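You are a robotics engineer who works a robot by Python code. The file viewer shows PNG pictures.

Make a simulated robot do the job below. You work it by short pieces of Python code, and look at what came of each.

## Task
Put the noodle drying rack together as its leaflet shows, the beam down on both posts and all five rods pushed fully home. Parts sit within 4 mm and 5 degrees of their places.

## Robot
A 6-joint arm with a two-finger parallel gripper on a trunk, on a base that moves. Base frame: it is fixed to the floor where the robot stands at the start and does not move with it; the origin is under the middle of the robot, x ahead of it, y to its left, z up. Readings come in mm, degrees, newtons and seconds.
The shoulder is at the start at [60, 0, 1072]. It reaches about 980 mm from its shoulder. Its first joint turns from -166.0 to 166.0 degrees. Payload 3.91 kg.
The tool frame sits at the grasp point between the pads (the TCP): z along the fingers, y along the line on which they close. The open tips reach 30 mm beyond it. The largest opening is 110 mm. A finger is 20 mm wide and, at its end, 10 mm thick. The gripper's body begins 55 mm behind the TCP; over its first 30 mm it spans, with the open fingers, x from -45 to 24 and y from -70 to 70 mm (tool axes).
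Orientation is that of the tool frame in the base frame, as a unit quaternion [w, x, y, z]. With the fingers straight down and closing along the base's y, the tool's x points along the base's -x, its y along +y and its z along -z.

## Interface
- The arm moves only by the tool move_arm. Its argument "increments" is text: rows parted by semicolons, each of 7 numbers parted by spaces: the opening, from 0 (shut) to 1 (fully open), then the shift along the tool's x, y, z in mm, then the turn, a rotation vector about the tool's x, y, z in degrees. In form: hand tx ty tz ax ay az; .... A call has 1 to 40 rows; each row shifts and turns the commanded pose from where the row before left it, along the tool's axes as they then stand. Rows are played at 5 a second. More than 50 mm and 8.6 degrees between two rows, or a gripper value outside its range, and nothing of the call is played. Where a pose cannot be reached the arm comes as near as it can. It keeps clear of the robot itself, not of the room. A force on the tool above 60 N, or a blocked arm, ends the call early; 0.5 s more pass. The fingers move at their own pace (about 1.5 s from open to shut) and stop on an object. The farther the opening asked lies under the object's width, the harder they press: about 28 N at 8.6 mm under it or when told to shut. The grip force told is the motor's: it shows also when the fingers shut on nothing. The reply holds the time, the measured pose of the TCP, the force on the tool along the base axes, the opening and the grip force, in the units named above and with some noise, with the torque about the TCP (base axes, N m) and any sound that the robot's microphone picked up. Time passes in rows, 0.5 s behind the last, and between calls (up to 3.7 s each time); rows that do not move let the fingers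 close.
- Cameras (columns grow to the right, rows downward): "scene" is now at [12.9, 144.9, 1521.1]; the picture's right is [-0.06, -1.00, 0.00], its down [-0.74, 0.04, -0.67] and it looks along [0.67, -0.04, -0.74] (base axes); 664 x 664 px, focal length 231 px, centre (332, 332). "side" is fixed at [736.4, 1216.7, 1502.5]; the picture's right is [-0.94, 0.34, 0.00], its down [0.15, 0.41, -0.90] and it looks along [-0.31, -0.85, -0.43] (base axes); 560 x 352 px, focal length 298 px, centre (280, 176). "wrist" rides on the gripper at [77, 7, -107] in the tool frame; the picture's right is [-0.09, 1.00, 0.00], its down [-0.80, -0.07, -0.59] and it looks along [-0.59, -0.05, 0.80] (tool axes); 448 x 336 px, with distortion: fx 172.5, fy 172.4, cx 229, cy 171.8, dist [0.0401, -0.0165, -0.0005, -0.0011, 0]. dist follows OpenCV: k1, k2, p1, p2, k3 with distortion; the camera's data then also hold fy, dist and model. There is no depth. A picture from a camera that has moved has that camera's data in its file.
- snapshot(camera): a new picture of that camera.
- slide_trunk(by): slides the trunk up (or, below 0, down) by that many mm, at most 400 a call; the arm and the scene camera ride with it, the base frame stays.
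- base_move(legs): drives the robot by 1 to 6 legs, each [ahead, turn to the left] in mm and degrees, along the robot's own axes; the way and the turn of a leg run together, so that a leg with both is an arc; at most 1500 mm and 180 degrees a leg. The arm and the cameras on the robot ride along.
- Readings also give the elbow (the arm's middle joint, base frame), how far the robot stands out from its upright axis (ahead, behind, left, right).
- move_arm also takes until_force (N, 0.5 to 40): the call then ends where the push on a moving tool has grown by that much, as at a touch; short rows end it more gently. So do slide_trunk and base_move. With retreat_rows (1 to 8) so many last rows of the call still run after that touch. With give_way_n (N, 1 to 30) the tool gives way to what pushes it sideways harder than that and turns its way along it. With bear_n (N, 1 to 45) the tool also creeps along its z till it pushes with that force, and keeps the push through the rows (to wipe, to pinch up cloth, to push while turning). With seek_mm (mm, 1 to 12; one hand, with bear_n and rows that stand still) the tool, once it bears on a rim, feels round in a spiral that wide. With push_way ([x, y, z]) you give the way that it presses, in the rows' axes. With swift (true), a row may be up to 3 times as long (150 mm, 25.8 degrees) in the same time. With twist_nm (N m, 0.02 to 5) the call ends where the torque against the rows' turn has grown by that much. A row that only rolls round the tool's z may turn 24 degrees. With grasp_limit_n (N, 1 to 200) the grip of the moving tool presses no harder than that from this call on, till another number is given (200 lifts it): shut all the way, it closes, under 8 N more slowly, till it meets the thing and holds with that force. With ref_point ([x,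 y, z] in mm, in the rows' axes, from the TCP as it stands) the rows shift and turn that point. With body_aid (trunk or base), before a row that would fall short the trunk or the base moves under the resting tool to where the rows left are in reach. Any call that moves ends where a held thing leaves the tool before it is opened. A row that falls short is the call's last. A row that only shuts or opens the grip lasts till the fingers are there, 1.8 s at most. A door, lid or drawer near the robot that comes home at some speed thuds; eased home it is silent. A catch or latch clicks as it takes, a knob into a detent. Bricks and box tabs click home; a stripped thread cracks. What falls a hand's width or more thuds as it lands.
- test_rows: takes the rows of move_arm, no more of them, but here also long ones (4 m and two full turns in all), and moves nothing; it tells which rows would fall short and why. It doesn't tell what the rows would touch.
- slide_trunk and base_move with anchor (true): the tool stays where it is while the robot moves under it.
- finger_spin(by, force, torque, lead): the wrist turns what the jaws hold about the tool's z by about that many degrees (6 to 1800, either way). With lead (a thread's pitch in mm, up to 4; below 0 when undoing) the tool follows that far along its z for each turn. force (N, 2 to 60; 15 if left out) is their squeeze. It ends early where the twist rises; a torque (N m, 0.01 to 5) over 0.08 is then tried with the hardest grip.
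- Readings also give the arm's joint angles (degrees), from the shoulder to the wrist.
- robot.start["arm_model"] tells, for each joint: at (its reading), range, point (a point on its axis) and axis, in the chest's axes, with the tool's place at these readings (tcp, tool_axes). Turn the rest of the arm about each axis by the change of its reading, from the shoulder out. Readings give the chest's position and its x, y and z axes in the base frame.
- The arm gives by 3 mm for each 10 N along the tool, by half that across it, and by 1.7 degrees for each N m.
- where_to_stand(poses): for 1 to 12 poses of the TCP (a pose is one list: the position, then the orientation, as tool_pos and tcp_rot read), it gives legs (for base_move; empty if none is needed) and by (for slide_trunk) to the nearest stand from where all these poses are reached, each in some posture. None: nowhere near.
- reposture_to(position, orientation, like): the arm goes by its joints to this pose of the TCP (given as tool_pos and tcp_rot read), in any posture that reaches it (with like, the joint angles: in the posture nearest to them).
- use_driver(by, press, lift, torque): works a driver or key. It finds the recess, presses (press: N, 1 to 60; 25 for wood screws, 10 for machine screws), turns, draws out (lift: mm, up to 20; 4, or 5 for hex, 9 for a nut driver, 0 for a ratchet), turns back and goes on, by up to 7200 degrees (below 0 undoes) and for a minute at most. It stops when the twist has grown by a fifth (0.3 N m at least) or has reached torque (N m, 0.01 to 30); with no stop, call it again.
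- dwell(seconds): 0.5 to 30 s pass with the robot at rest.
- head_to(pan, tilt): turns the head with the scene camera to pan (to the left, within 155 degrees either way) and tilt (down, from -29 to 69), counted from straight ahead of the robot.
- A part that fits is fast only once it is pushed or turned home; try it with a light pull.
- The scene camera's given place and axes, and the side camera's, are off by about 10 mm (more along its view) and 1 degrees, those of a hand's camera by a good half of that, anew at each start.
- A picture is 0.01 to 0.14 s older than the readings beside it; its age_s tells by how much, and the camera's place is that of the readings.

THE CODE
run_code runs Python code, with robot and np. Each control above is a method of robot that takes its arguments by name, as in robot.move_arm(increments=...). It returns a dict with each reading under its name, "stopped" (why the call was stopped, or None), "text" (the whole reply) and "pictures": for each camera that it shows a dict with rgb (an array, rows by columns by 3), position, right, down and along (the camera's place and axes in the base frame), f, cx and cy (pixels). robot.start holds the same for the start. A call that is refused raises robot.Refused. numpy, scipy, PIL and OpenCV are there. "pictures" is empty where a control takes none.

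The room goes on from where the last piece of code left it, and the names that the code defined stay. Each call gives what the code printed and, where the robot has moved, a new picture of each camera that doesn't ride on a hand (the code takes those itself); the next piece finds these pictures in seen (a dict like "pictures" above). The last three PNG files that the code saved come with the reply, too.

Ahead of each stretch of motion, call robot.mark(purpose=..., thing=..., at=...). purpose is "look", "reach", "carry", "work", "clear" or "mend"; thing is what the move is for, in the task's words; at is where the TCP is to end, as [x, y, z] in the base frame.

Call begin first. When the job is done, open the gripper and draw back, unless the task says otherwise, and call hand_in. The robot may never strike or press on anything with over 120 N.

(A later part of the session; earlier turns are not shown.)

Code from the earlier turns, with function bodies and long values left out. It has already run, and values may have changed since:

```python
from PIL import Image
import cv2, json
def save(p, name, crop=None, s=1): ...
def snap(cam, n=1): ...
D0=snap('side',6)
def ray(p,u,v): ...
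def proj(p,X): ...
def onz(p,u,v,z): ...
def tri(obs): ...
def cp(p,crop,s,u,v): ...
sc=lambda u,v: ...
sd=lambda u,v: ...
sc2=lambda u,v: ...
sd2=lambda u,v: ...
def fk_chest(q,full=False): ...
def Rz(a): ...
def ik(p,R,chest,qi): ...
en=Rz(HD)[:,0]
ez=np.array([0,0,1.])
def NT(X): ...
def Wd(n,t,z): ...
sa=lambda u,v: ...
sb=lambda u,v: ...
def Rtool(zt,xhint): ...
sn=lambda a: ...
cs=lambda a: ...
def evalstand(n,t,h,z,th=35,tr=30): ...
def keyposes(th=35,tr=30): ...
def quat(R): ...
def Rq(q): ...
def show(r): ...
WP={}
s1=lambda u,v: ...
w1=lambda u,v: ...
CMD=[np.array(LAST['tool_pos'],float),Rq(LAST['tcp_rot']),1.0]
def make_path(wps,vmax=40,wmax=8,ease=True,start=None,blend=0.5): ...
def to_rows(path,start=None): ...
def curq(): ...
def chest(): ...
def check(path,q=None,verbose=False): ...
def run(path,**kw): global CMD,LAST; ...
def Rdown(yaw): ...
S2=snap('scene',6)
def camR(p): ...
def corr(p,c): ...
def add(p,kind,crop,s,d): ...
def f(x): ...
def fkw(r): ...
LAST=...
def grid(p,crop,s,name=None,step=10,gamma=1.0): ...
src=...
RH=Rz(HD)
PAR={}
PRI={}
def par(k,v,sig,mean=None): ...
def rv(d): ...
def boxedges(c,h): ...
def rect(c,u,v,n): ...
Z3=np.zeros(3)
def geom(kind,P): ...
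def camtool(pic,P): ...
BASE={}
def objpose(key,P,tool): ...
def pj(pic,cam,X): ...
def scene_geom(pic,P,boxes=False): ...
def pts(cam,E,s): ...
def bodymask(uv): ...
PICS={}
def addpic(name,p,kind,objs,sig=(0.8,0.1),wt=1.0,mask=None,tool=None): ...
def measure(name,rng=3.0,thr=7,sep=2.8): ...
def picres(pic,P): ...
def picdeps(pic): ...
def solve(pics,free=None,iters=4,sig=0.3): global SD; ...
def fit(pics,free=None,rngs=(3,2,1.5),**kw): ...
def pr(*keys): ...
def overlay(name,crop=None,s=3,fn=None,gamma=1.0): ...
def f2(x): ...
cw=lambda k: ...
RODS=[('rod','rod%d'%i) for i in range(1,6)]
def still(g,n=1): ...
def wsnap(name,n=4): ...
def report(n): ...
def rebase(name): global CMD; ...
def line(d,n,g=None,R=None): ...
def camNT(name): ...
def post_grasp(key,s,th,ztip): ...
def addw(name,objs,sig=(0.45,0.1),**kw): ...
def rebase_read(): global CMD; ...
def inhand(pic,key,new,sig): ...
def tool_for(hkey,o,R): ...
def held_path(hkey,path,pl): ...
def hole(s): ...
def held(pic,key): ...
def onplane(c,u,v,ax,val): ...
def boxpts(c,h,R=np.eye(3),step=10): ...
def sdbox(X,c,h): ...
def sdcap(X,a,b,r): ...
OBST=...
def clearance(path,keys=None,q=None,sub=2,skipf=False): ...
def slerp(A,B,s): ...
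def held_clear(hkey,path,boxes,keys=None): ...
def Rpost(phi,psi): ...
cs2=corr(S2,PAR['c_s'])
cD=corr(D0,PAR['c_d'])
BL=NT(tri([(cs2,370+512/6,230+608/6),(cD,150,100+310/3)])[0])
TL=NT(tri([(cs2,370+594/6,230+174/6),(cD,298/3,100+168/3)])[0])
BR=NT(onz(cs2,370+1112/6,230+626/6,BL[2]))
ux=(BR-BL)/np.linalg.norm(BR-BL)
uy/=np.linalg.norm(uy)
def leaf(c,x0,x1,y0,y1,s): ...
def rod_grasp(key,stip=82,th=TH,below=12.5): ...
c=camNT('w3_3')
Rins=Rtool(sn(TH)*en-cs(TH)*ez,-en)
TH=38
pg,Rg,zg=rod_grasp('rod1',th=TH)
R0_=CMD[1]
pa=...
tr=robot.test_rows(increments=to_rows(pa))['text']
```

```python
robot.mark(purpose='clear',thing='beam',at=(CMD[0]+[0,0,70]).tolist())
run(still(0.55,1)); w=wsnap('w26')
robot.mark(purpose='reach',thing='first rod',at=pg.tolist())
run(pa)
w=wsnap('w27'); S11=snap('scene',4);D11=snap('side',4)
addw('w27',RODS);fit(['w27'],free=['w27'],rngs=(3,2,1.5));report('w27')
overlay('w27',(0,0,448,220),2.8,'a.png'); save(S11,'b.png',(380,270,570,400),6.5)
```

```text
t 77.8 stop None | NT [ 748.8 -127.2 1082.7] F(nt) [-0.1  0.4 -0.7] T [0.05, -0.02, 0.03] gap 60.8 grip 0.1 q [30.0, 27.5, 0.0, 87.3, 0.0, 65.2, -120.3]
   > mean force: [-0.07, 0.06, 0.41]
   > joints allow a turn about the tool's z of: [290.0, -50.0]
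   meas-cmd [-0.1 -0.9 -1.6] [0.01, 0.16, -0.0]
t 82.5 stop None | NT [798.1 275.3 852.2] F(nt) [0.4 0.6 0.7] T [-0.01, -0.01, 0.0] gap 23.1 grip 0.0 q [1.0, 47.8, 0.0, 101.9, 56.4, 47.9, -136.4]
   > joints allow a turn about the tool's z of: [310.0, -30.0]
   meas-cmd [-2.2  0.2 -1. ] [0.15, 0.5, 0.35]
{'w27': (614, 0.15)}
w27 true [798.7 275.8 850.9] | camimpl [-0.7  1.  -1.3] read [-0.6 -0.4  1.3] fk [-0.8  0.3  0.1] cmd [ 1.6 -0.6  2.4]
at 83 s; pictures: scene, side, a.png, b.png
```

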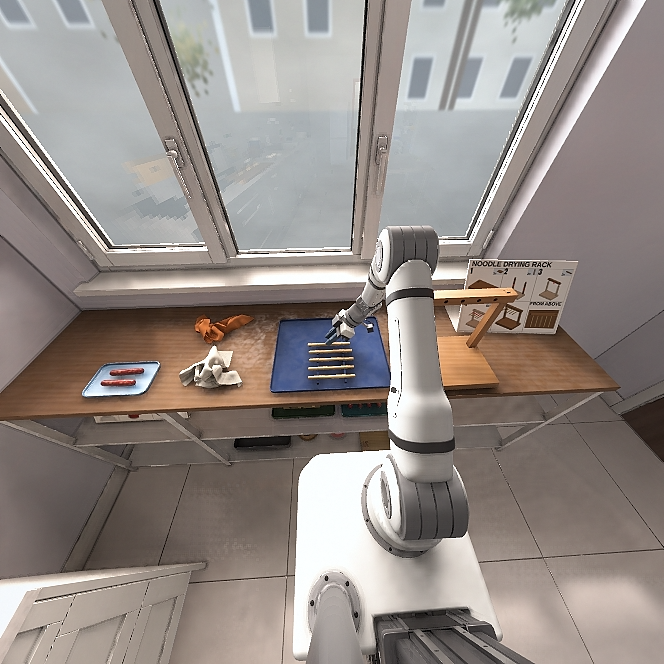

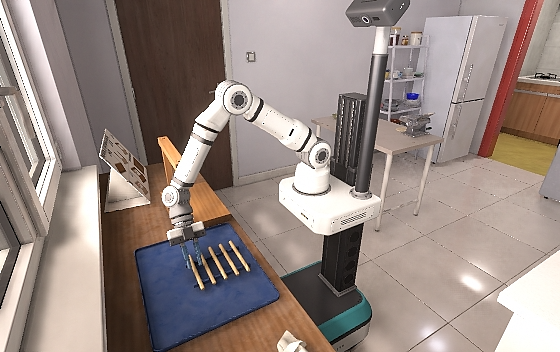

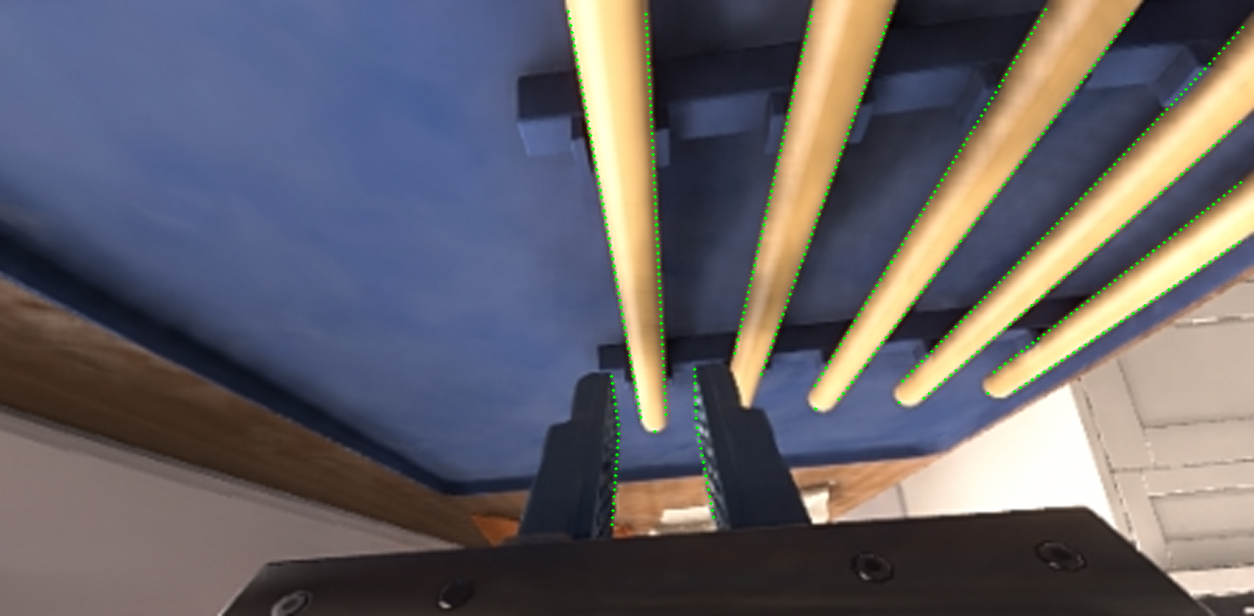

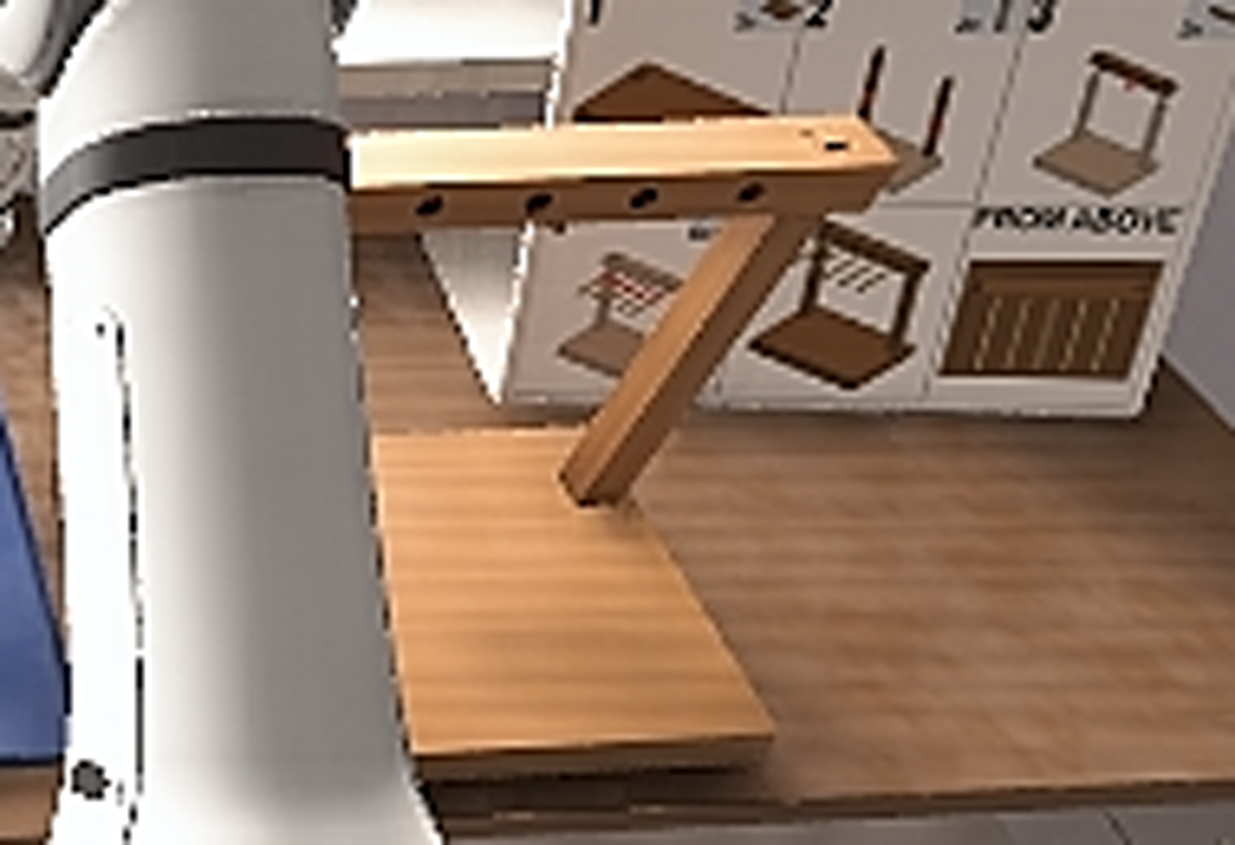

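```python
RK=['rod%d'%i for i in range(1,6)]
PLr=['w2','w3_3','w4','w7','w8','w9','w15','w16','w27','w10']
fit(PLr,free=RK+['d_rod','w27'],rngs=(1.5,));pr('d_rod',*RK);report('w27')
pg,Rg,zg=rod_grasp('rod1',th=TH);print(NT(pg))
cam,tool=camtool(PICS['w27'],PAR)
# take out most of the tracking error
def nudge(name,k=0.7):
    global CMD
    cam,tool=camtool(PICS[name],PAR);CMD=[CMD[0]+k*(RH@tool[0]-CMD[0]),slerp(CMD[1],RH@tool[1],k),CMD[2]]
nudge('w27')
run(make_path([(pg,Rg,0.2)],vmax=14))
w=wsnap('w28');addw('w28',RODS);fit(['w28'],free=['w28'],rngs=(3,2,1.5));report('w28')
cam,tool=camtool(PICS['w28'],PAR);o,R=objpose('rod1',PAR,None);print('rod in tool',tool[1].T@(o-tool[0]),np.round(tool[1].T@R[:,1],4).tolist())
overlay('w28',(100,0,448,220),3.4,'a.png');
```

```text
{'w2': (544, 0.15), 'w3_3': (843, 0.1), 'w4': (848, 0.09), 'w7': (338, 0.14), 'w8': (399, 0.17), 'w9': (346, 0.14), 'w15': (396, 0.1), 'w16': (370, 0.11), 'w27': (614, 0.13), 'w10': (423, 0.1)}
d_rod    [5.76, 168.62] +- [0.01, 0.33]
rod1     [800.41, 286.82, 803.92, -0.05, 0.0, -0.75] +- [0.08, 0.18, 0.13, 0.12, 0.01, 0.07]
rod2     [763.49, 282.84, 804.23, -0.16, 0.0, -0.68] +- [0.14, 0.23, 0.22, 0.2, 0.01, 0.14]
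rod3     [725.22, 281.29, 803.9, -0.2, 0.0, -0.65] +- [0.14, 0.22, 0.15, 0.14, 0.01, 0.13]
rod4     [686.73, 284.8, 803.7, -0.18, 0.0, -0.63] +- [0.13, 0.23, 0.12, 0.12, 0.01, 0.13]
rod5     [648.51, 285.38, 803.62, -0.02, 0.0, -0.67] +- [0.12, 0.2, 0.13, 0.12, 0.01, 0.13]
w27 true [798.8 276.  850.9] | camimpl [-0.7  0.8 -1.3] read [-0.7 -0.6  1.3] fk [-0.9  0.1  0. ] cmd [ 1.6 -0.8  2.3]
[800.3 275.6 821.2]
t 83.8 stop None | NT [801.  276.6 822.1] F(nt) [1.3 0.7 0.2] T [-0.01, 0.03, 0.03] gap 23.1 grip 0.0 q [1.0, 51.1, 0.0, 101.2, 59.2, 46.0, -139.8]
   > joints allow a turn about the tool's z of: [310.0, -30.0]
   meas-cmd [0.7 1.  0.9] [0.18, 0.02, -0.04]
{'w28': (565, 0.25)}
w28 true [800.6 275.7 822.4] | camimpl [-0.5 -0.1 -1.4] read [ 0.4  0.9 -0.3] fk [-0.6  0.4 -0.2] cmd [-0.4 -0.1 -1.2]
rod in tool [ 2.6  0.4 21.4] [-0.7879, 0.0043, 0.6158]
at 84 s; pictures: scene, side, a.png
```

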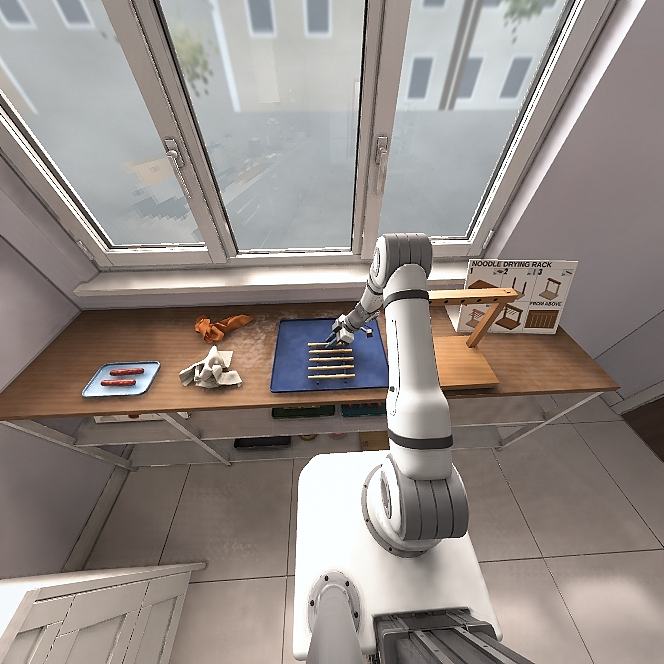

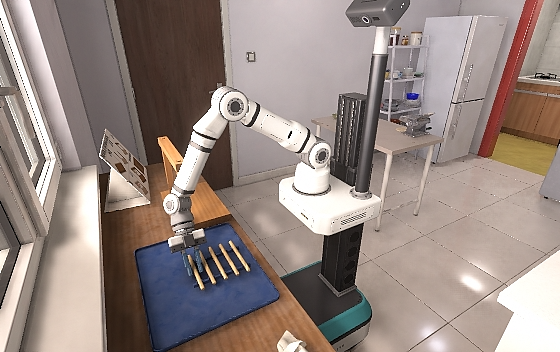

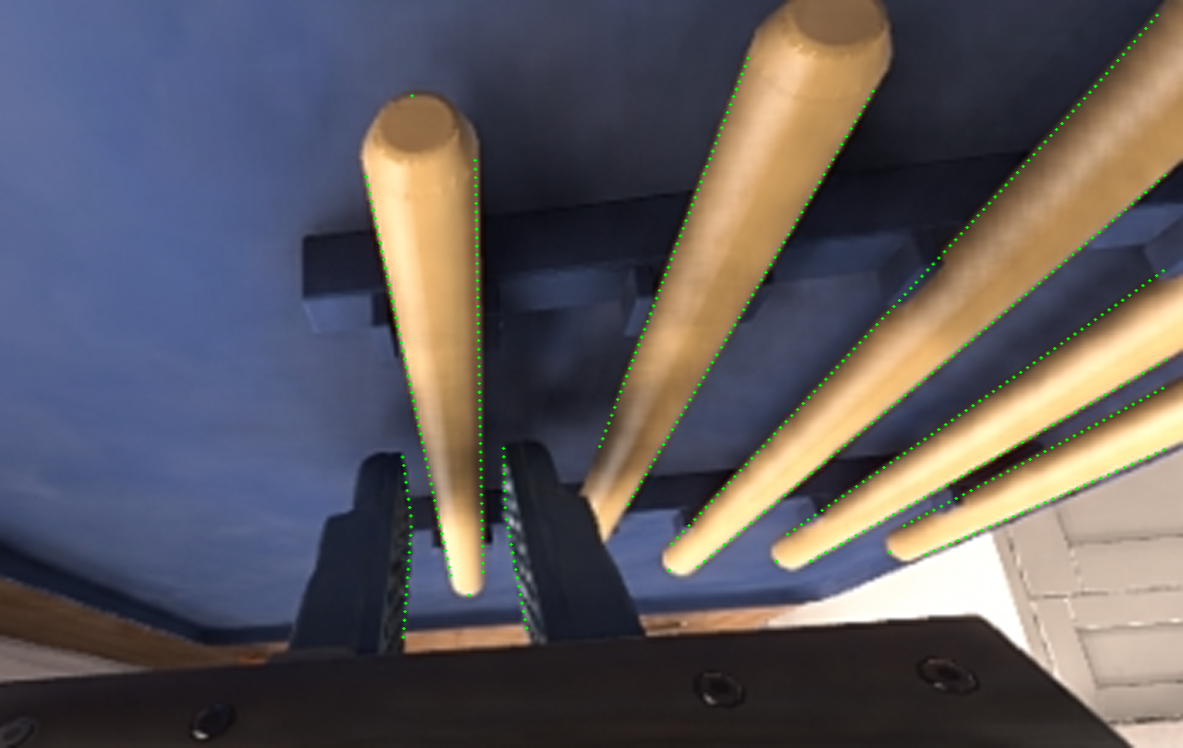

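```python
run(still(0,1))
w=wsnap('w29');addw('w29',RODS);fit(['w29'],free=['w29'],rngs=(2,1.5));report('w29')
def rod_inhand(pic,key,new):
    cam,tool=camtool(PICS[pic],PAR);o,R=objpose(key,PAR,None)
    a=tool[1].T@R[:,1];a[1]=0;a/=np.linalg.norm(a);x=np.array([0,-1.,0]);c=tool[1].T@(o-tool[0]);c[1]=0
    BASE[new]=(np.stack([x,a,np.cross(x,a)],1),'t');par(new,np.r_[c,0,0,0],np.array([.5,.3,.5,.15,.4,.15]));print(new,c,np.round(a,4).tolist())
rod_inhand('w29','rod1','h1')
HT=[-104,-52,0,52,104]
def rodhole(i,key='beam3'):
    o,R=objpose(key,PAR,None);return o+R@np.array([-PAR['d_beam'][0]/2,HT[i],-15.]),R
def rod_target(hkey,i,gap,key='beam3'):
    h,R=rodhole(i,key);Rr=R@rv([0,0,-90]);return tool_for(hkey,h-Rr[:,1]*(gap+PAR['d_rod'][1]/2),Rr)
RODB=[([0,0,0],[6,85,6])]
def carry_path(hkey,i,gap=12):
    ph,Rh=rod_target(hkey,i,gap);R0_=CMD[1];n0=NT(CMD[0])[0];pn=NT(ph)
    W=[(CMD[0]+[0,0,55],R0_,0),(Wd(min(n0,660)-10,175,985),slerp(R0_,Rh,0.22),0),(Wd(598,pn[1]+(15 if i>2 else 45),pn[2]),slerp(R0_,Rh,0.92),0),(ph,Rh,0)]
    return make_path(W,vmax=44,wmax=8),ph,Rh
pa,ph,Rh=carry_path('h1',0);print(NT(ph))
check(pa);clearance(pa);held_clear('h1',pa,RODB);print(robot.test_rows(increments=to_rows(pa))['text'])
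```

```text
t 84.6 stop None | NT [800.1 276.6 823. ] F(nt) [0.3 0.  0.8] T [-0.02, 0.02, 0.03] gap 10.9 grip 28.2 q [1.0, 51.1, 0.0, 101.1, 59.1, 46.1, -139.7]
   > mean force: [0.01, 0.13, 0.14]
   > joints allow a turn about the tool's z of: [310.0, -30.0]
   meas-cmd [-0.2  1.   1.8] [0.18, 0.02, -0.04]
{'w29': (544, 0.23)}
w29 true [800.6 276.2 822.8] | camimpl [-0.9 -1.2 -1.4] read [-0.5  0.4  0.2] fk [-0.2 -0.1 -0. ] cmd [-0.3 -0.6 -1.6]
h1 [ 3.2  0.  21.4] [-0.7872, 0.0, 0.6167]
[ 622.9 -230.2 1083.3]
rows 17 ikerr 0.0 max step [6.2 6.1 7.3 1.8 2.1 5.5] min [   1.     9.1  101.1   51.8   42.  -139.7] max [ 58.6  51.1 134.5  60.4  48.  -95.5] end [ 58.3  16.  112.6  51.8  42.  -95.5]
clear {('postL', 'body'): (31, 6.0), ('postL', 'cam'): (35, 4.5), ('postL', 'wrist'): (13, 4.5), ('postL', 'fore'): (20, 4.5), ('beam', 'body'): (19, 6.0), ('beam', 'wrist'): (1, 4.0), ('beam', 'fore'): (8, 4.0)}
held {'postL': (34, 11), 'postR': (29, 17), 'beam': (11, 17)}
every row is in reach
at 85 s; pictures: scene, side
```

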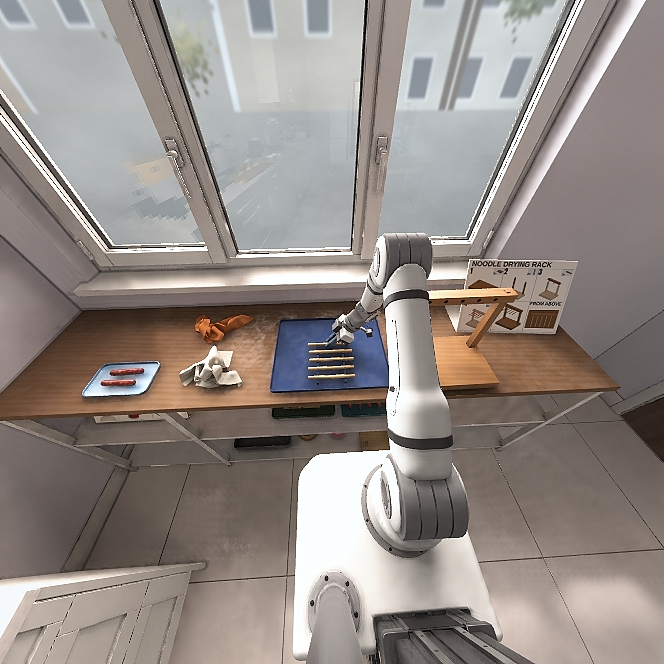

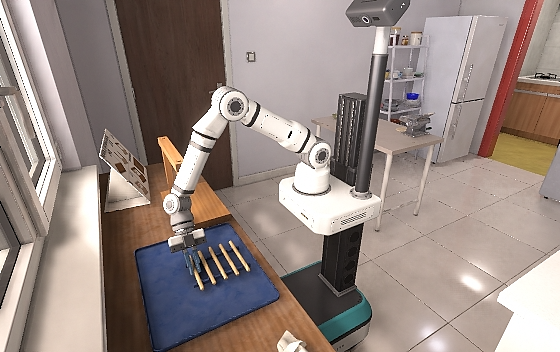

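```python
def carry_path(hkey,i,gap=12):
    ph,Rh=rod_target(hkey,i,gap);R0_=CMD[1];n0=NT(CMD[0])[0];pn=NT(ph)
    W=[(CMD[0]+[0,0,50],R0_,0),(Wd(615,235,985),slerp(R0_,Rh,0.15),0),(Wd(582,pn[1]+(25 if i>2 else 60),pn[2]),slerp(R0_,Rh,0.85),0),(ph,Rh,0)]
    return make_path(W,vmax=44,wmax=8),ph,Rh
for i in(0,4):
    pa,ph,Rh=carry_path('h1',i);print(NT(ph))
    check(pa);clearance(pa);held_clear('h1',pa,RODB);print(robot.test_rows(increments=to_rows(pa))['text'])
```

```text
[ 622.9 -230.2 1083.3]
rows 19 ikerr 0.0 max step [6.8 6.3 7.8 2.3 3.5 6. ] min [   1.     5.8  101.1   51.2   42.  -139.7] max [ 59.8  51.1 140.4  62.9  50.5 -95.5] end [ 58.3  16.  112.6  51.8  42.  -95.5]
clear {('postL', 'wrist'): (40, 4.0), ('beam', 'wrist'): (27, 4.0), ('beam', 'fore'): (34, 4.0)}
held {'postL': (61, 13), 'postR': (29, 19), 'beam': (11, 19)}
every row is in reach
[ 623.2  -22.2 1083.3]
rows 17 ikerr 0.0 max step [5.  6.8 7.8 2.3 5.1 6.6] min [   1.    -7.2  101.1   56.2   26.1 -139.7] max [ 40.9  51.1 144.3  63.8  47.8 -86.9] end [ 37.2  -4.2 138.   58.6  26.1 -86.9]
clear {('postL', 'wrist'): (40, 4.0), ('beam', 'wrist'): (27, 4.0), ('beam', 'fore'): (34, 4.0)}
held {'postL': (28, 17), 'beam': (11, 17)}
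every row is in reach
at 85 s; pictures: scene, side
```

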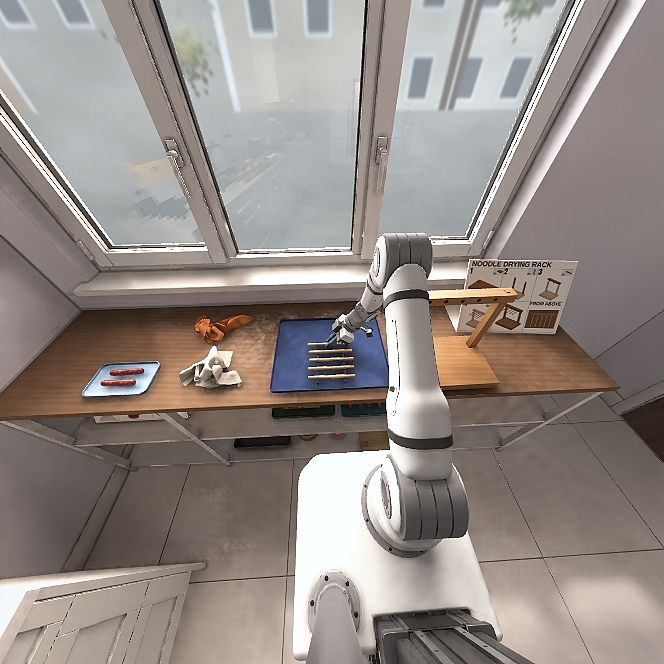

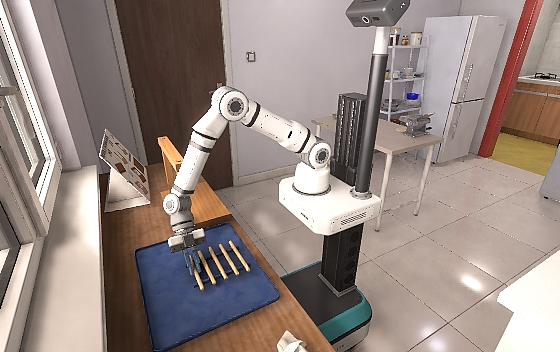

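```python
def soft_end(pa): return pa[:-1]+[((pa[-2][0]+3*pa[-1][0])/4,slerp(pa[-2][1],pa[-1][1],.75),pa[-1][2]),pa[-1]]
pa,ph,Rh=carry_path('h1',0)
robot.mark(purpose='carry',thing='first rod',at=(ph+42*en).tolist())
run(soft_end(pa))
w=wsnap('w30');save(w,'a.png',None,2.8);save(w,'b.png',(195,125,330,200),9)
```

```text
t 89.0 stop None | NT [ 621.4 -230.5 1081.6] F(nt) [-0.4  0.4 -1.3] T [-0.0, 0.03, 0.01] gap 10.9 grip 28.1 q [58.5, 16.0, 0.0, 112.8, 51.9, 42.0, -95.9]
   > joints allow a turn about the tool's z of: [260.0, -70.0]
   meas-cmd [-1.5 -0.2 -1.7] [-0.03, 0.12, -0.02]
at 89 s; pictures: scene, side, a.png, b.png
```

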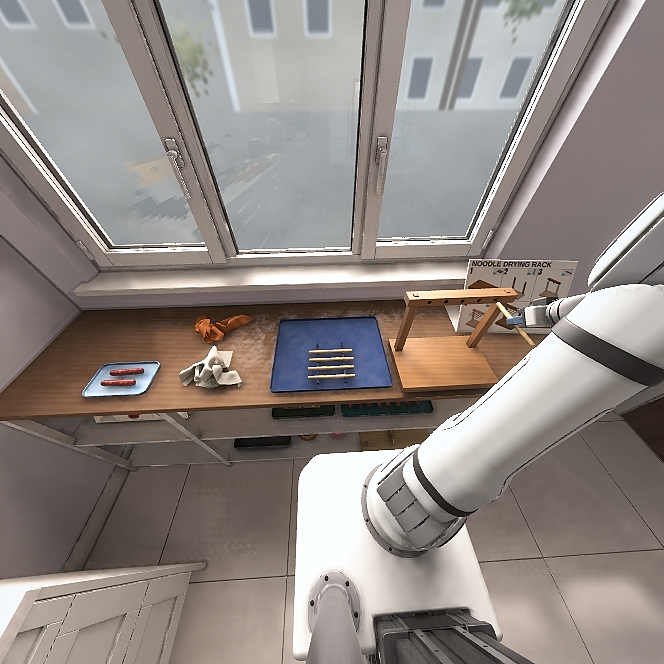

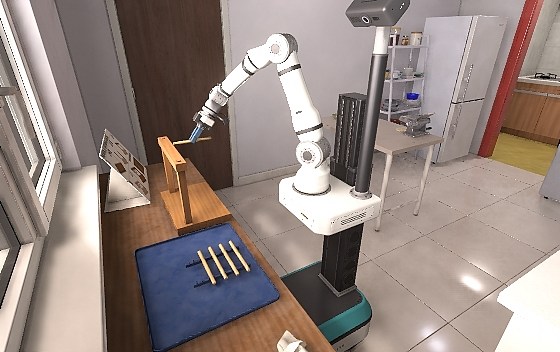

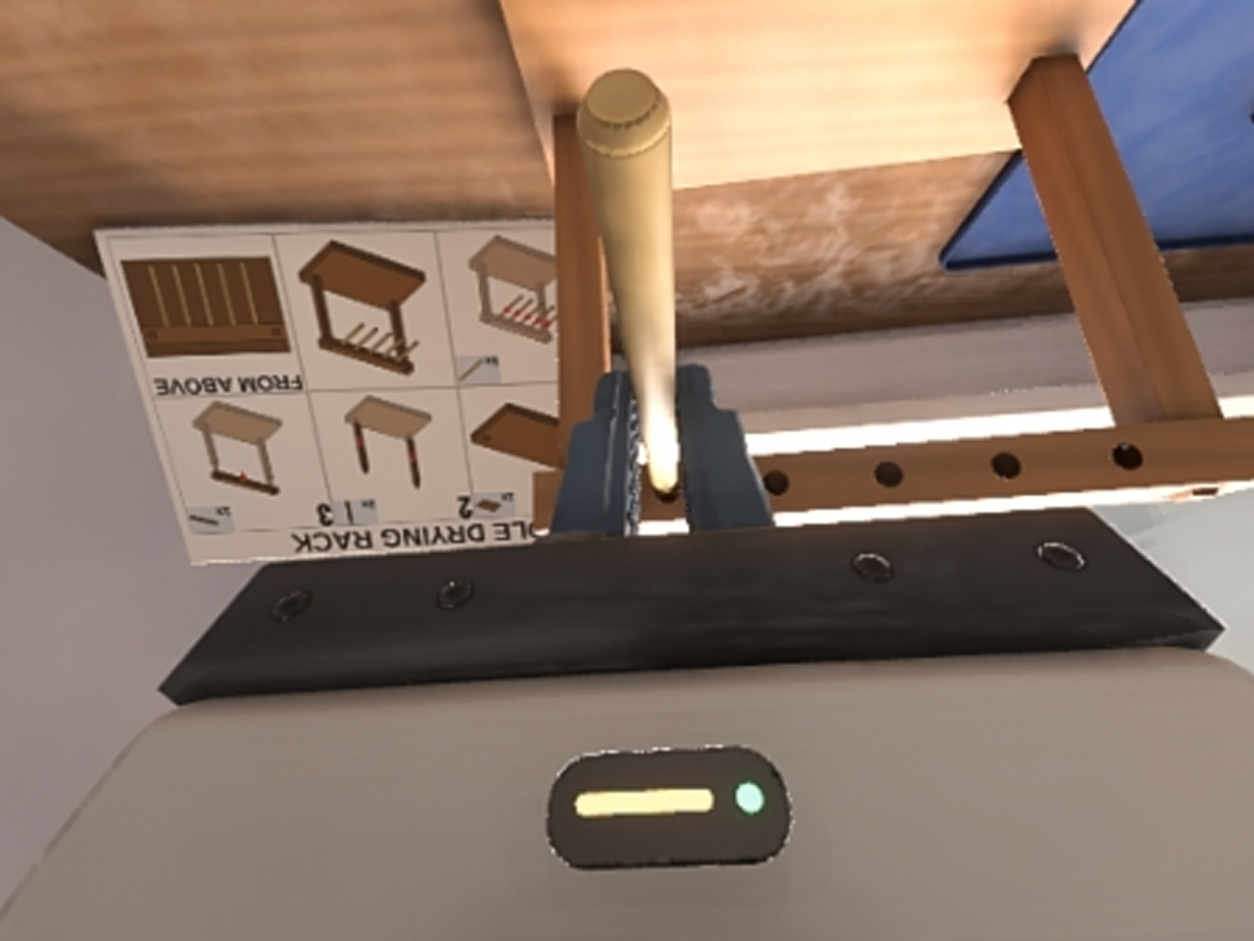

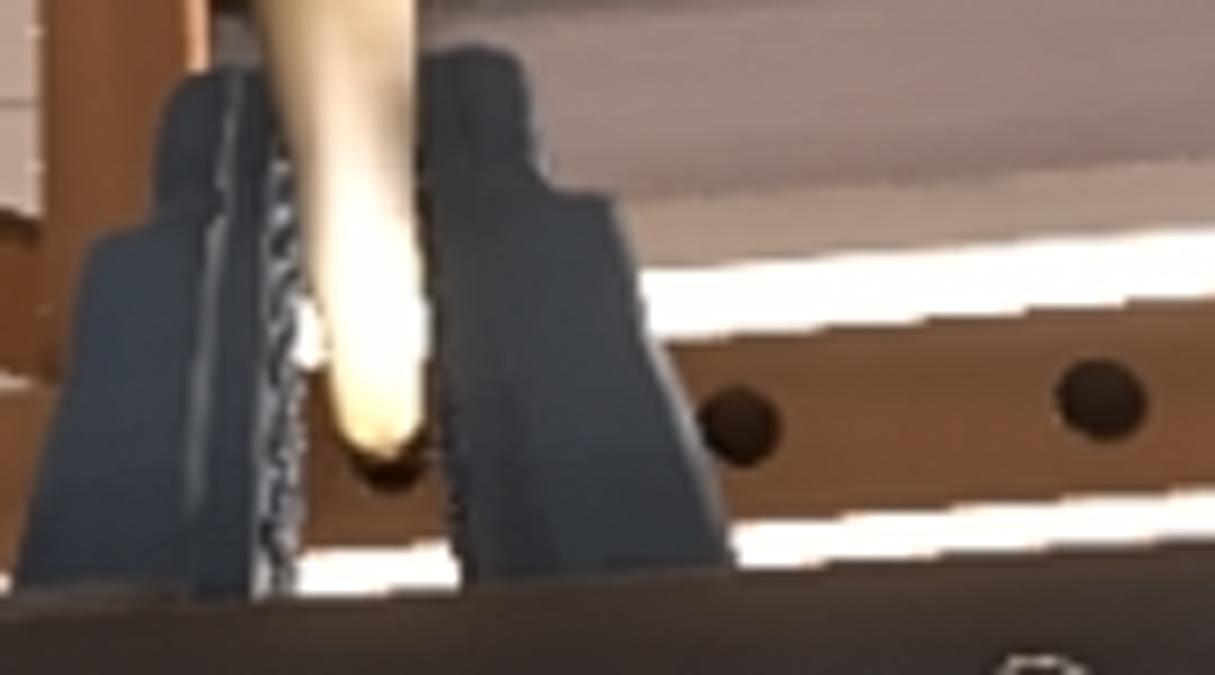

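```python
src2=src.replace("if e[12]==2: I.append(i);S.append(1.);continue","if e[12]==2: I.append(i);S.append(1.);continue\n        if e[12]==-1: I.append(i);S.append(.5);continue")
exec(src2[src2.index('def measure('):src2.index('def picres(')])
geom0=geom
def circ(c,u,v,n,r,k=10):
    E=[]
    for a in np.arange(k)*2*np.pi/k:
        p=c+r*(np.cos(a)*u+np.sin(a)*v);t=0.5*(-np.sin(a)*u+np.cos(a)*v);E.append((p-t,p+t,n,n,-1))
    return E
EX,EY,EZ=np.eye(3)
def geom(kind,P):
    if kind=='beamh':
        E,B=geom0('beam',P);sp,dz,rh=P['d_beamh'];W=P['d_beam'][0]
        for k in range(-2,3): E=E+circ(np.array([-W/2,k*sp,-dz]),EY,EZ,-EX,rh,8)
        return E,B
    if kind=='rodc':
        r,L,re,c=P['d_rodc'];a=np.array([0,L/2-c-1,0]);B=[([0,0,0],[r*.8,L/2-.5,r*.8])]
        E=[(-a,a,Z3+[r,0,0],Z3,1),(-a,a,Z3+[-r,0,0],Z3,1)]
        for s in(-1,1): E+=circ(s*L/2*EY,EX,EZ,s*EY,re,8)
        E+=[(Z3,Z3+[0,L/2-c,0],Z3+[r,0,0],Z3,2)]
        return E,B
    return geom0(kind,P)
_pd=picdeps
def picdeps(pic):
    d=_pd(pic)
    if 'd_beamh' in d: d|={'d_beam'}
    return d
par('d_beamh',[52,15,6.2],np.array([.5,.7,.6]));par('d_rodc',[5.7,169,3.8,4],np.array([.3,1.5,.5,1.5]))
BASE['pL3']=BASE['pL'];BASE['pR3']=BASE['pR'];par('pL3',PAR['pL'],np.array([.6,.6,.5,.5,.5,1]));par('pR3',PAR['pR'],np.array([.6,.6,.5,.5,.5,1]))
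RACK=[('board','board'),('beamh','beam3'),('post','pL3'),('post','pR3')]
addw('w30',RACK+[('rodc','h1')])
for k in('w28','w29'): addw(k,[('rodc','rod%d'%i) for i in range(1,6)])
addw('w26',[('board','board'),('beam','beam3')])
S12=snap('scene',4);D12=snap('side',4)
fit(['w28','w29'],free=['w28','w29','d_rodc'],rngs=(2,1.5));pr('d_rodc');report('w29')
rod_inhand('w29','rod1','h1');PRI['h1'][1][:]=[.7,.3,.7,.6,.4,.15]
fit(['w30','w26'],free=['w30','w26','h1','beam3','pL3','pR3','d_beamh'],rngs=(2.5,2,1.5));pr('h1','beam3','pL3','pR3','d_beamh');report('w30')
def rod_err(pic,hkey,i,bkey='beam3',L=None):
    o,R=held(pic,hkey);h,Rb=rodhole(i,bkey);tip=o+R[:,1]*PAR['d_rodc'][1]/2;a=Rb.T@R[:,1]
    e=Rb.T@(tip-h);print('tip-hole',np.round(e,2).tolist(),'yaw %.2f pitch %.2f'%(np.degrees(a[1]),np.degrees(a[2])));return e,a
def rodhole(i,key='beam3'):
    o,R=objpose(key,PAR,None);d=PAR['d_beamh'];return o+R@np.array([-PAR['d_beam'][0]/2,(i-2)*d[0],-d[1]]),R
rod_err('w30','h1',0)
overlay('w30',(180,10,448,200),4.5,'a.png');overlay('w29',(180,0,380,200),5,'b.png');
```

```text
{'w28': (577, 0.17), 'w29': (549, 0.23)}
d_rodc   [5.88, 169.3, 4.05, 2.73] +- [0.02, 0.55, 0.05, 0.65]
w29 true [800.6 276.  822.9] | camimpl [-0.9 -1.1 -1.5] read [-0.5  0.6  0.1] fk [-0.2  0.1 -0.1] cmd [-0.3 -0.4 -1.6]
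h1 [ 3.2  0.  21.5] [-0.7869, 0.0, 0.617]
{'w30': (537, 0.19), 'w26': (252, 0.18)}
h1       [3.25, 0.16, 21.08, -0.17, -0.35, -0.01] +- [0.15, 0.13, 0.39, 0.24, 0.17, 0.14]
beam3    [749.52, -126.13, 1079.8, 0.04, -0.23, -0.03] +- [0.34, 0.37, 0.21, 0.06, 0.33, 0.11]
pL3      [749.76, 18.46, 790.64, -0.2, 0.16, 0.23] +- [0.46, 0.46, 0.44, 0.29, 0.28, 0.82]
pR3      [749.03, -271.82, 791.14, -0.12, 0.01, 0.09] +- [0.59, 0.42, 0.5, 0.2, 0.49, 0.98]
d_beamh  [51.95, 14.89, 6.09] +- [0.15, 0.16, 0.08]
w30 true [ 620.6 -231.3 1082.1] | camimpl [-0.5  1.2 -1.7] read [ 0.8  0.9 -0.5] fk [ 0.4  0.3 -0. ] cmd [2.3 1.1 1.2]
tip-hole [-14.74, -1.09, -0.82] yaw 0.10 pitch 0.04
at 89 s; pictures: a.png, b.png
```

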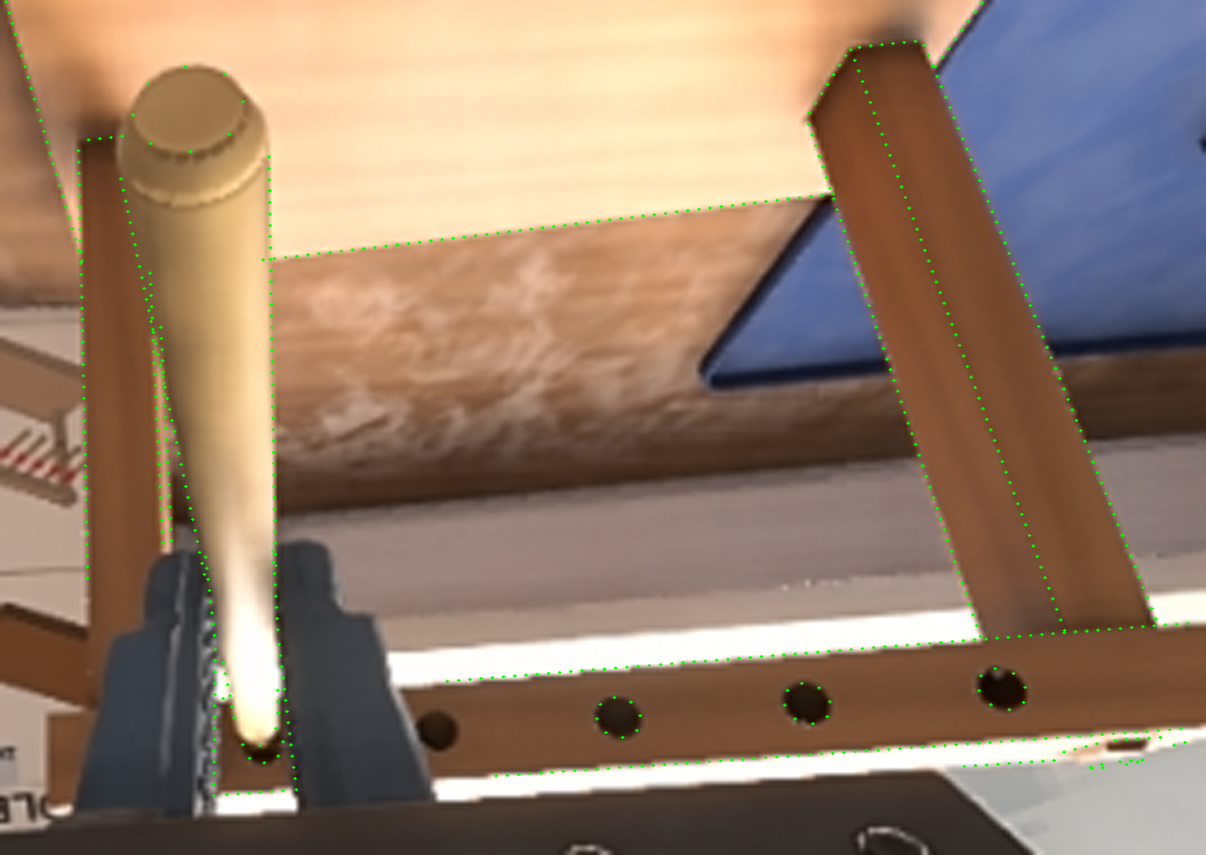

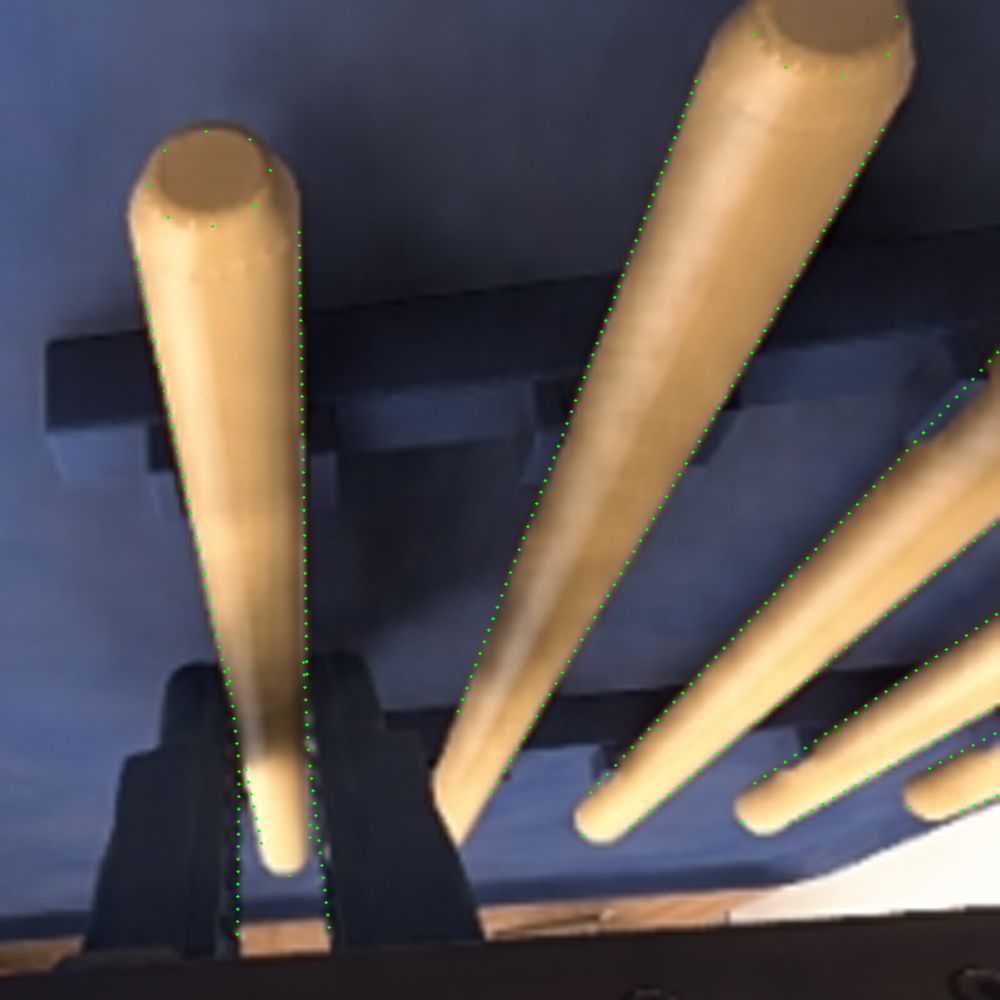

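```python
rebase('w30')
p0=CMD[0]+Wd(0,0.9,0.7)
pa=[(p0+Wd(d,0,0),CMD[1],0) for d in(4,8,11,13.5,16,18.5,21,23)]
r=run(pa,until_force=2.5)
def rackfit(name,hkey,i,extra=[],ref='beam3',rngs=(3,2,1.5)):
    b='b_'+name;par(b,PAR[ref],np.array([6,1.5,.7,.15,.6,.6]))
    for s in'LR':
        k='p%s_%s'%(s,name);BASE[k]=BASE['p'+s];par(k,PAR['p%s3'%s],np.array([.6,.6,.5,.6,1.5,1]))
    objs=[('board','board'),('beamh',b),('post','pL_'+name),('post','pR_'+name)]+([('rodc',hkey)] if hkey else [])+extra
    addw(name,objs);fit([name],free=[name,b,'pL_'+name,'pR_'+name]+([hkey] if hkey else [])+[k for _,k in extra],rngs=rngs)
    print('beam moved',np.round(PAR[b]-PAR['beam3'],2).tolist(),'+-',np.round(SD[b][:3],2).tolist(),'post tilt',np.round([PAR['pL_'+name][4],PAR['pR_'+name][4]],2).tolist())
    if hkey: return rod_err(name,hkey,i,b)
w=wsnap('w31');rackfit('w31','h1',0);report('w31');pr('h1')
overlay('w31',(180,10,448,200),4.5,'a.png');save(w,'b.png',(195,125,330,200),9)
```

```text
t 91.0 stop None | NT [ 646.7 -230.6 1084. ] F(nt) [0.2 0.7 0.2] T [0.01, -0.02, 0.01] gap 10.9 grip 27.4 q [55.9, 17.3, 0.0, 110.4, 50.9, 41.2, -92.6]
   > joints allow a turn about the tool's z of: [260.0, -80.0]
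   meas-cmd [ 3.1 -0.2  1.2] [-0.12, 0.08, 0.02]
{'w31': (614, 0.18)}
beam moved [0.41, -0.29, 0.09, -0.01, -0.27, 0.0] +- [0.41, 0.31, 0.24] post tilt [0.44, -0.34]
tip-hole [9.26, -0.17, 0.98] yaw 0.07 pitch -0.66
w31 true [ 645.1 -230.6 1085.2] | camimpl [-1.1 -0.2  0.5] read [ 1.6  0.  -1.2] fk [-0.1  1.1 -0.8] cmd [-1.5  0.2 -2.4]
h1       [3.56, 0.13, 21.43, -0.13, -0.02, -0.01] +- [0.25, 0.12, 0.47, 0.23, 0.28, 0.14]
at 91 s; pictures: scene, side, a.png, b.png
```

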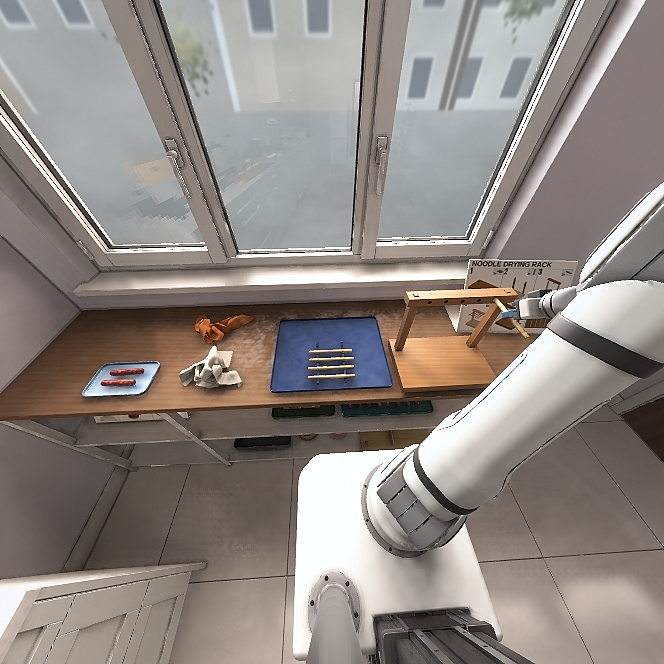

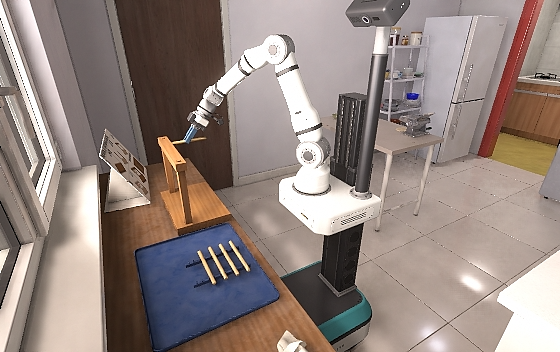

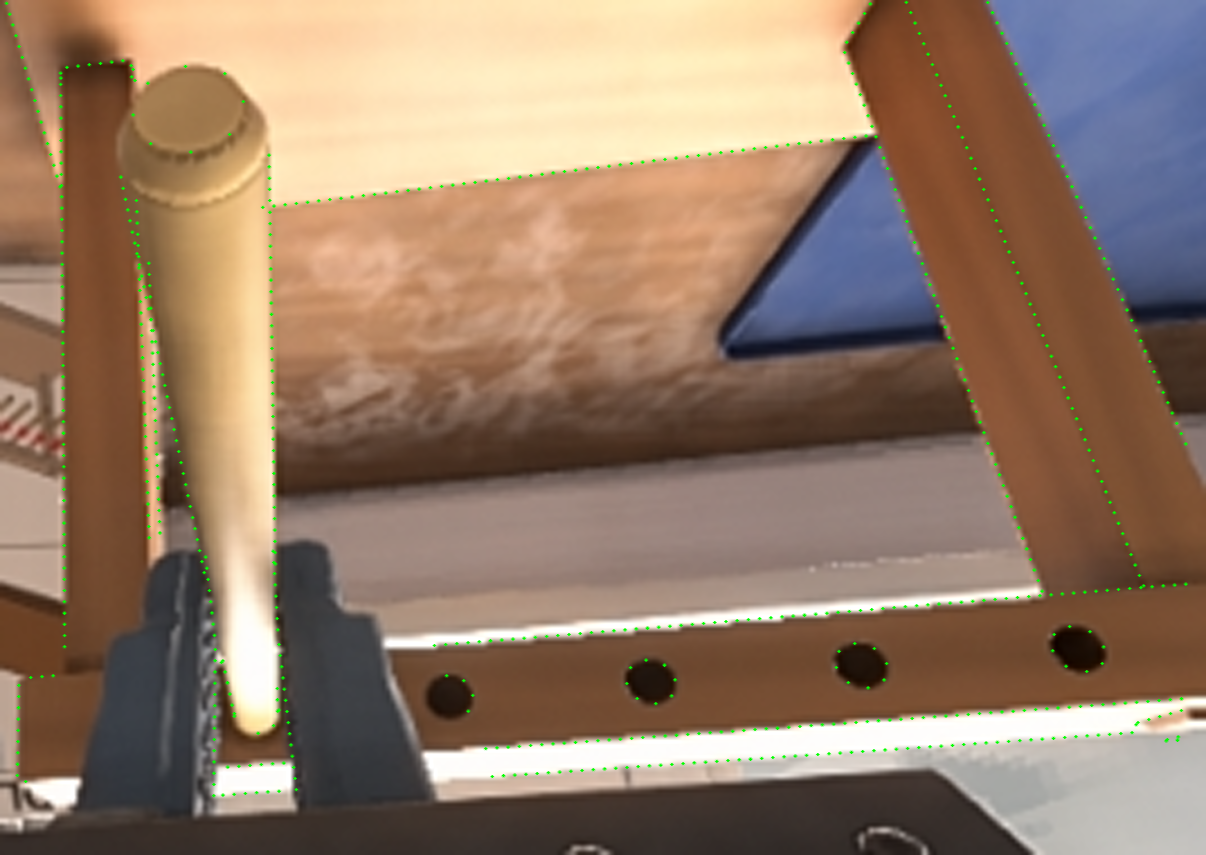

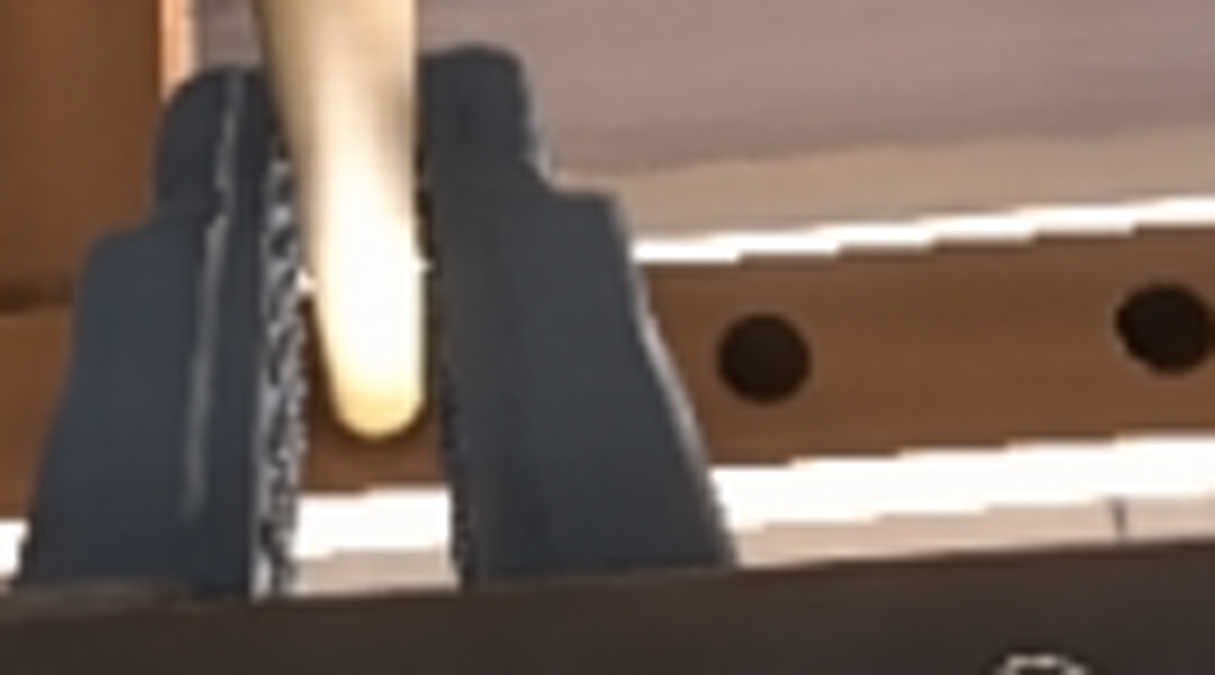

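```python
robot.mark(purpose='work',thing='first rod (push home)',at=(CMD[0]+22*en).tolist())
p0=CMD[0]+Wd(0,0,-0.9)
pa=[(p0+Wd(d,0,0),CMD[1],0) for d in(3,7,11,15,18,20,21.5,23,24.5,26,27.5,29,30.5,32,33.5)]
r=run(pa,until_force=3)
w=wsnap('w32');rackfit('w32','h1',0,rngs=(4,3,2,1.5));report('w32');pr('h1')
overlay('w32',(180,10,448,200),4.5,'a.png');D13=snap('side',4);Image.fromarray(np.hstack([grid(D12,(140,110,240,240),6),grid(D13,(140,110,240,240),6)])).save('b.png')
```

```text
t 92.5 stop stopped in row 5: the force on the tool changed by as much as was asked; the commanded pose now lies on the row's line, as far along as the tool got | NT [ 655.8 -230.  1084.4] F(nt) [-0.8  0.1  0.4] T [0.01, -0.03, 0.03] gap 10.9 grip 27.9 q [55.0, 18.0, 0.0, 109.6, 51.3, 40.6, -92.0]
   > joints allow a turn about the tool's z of: [260.0, -80.0]
   > stopped in row 5: the force on the tool changed by as much as was asked; the commanded pose now lies on the row's line, as far along as the tool got
{'w32': (620, 0.19)}
beam moved [0.06, 0.02, 0.17, -0.02, -0.24, 0.06] +- [0.4, 0.31, 0.27] post tilt [0.4, 0.65]
tip-hole [19.55, 0.02, 0.6] yaw -0.02 pitch -0.16
w32 true [ 655.  -230.1 1084.2] | camimpl [-0.5  0.2 -1. ] read [0.7 0.1 0.2] fk [-0.2  0.4 -0.7] cmd [0.7 0.1 0.2]
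h1       [3.56, 0.11, 21.48, -0.1, -0.12, -0.01] +- [0.26, 0.12, 0.48, 0.24, 0.29, 0.14]
at 92 s; pictures: scene, side, a.png, b.png
```

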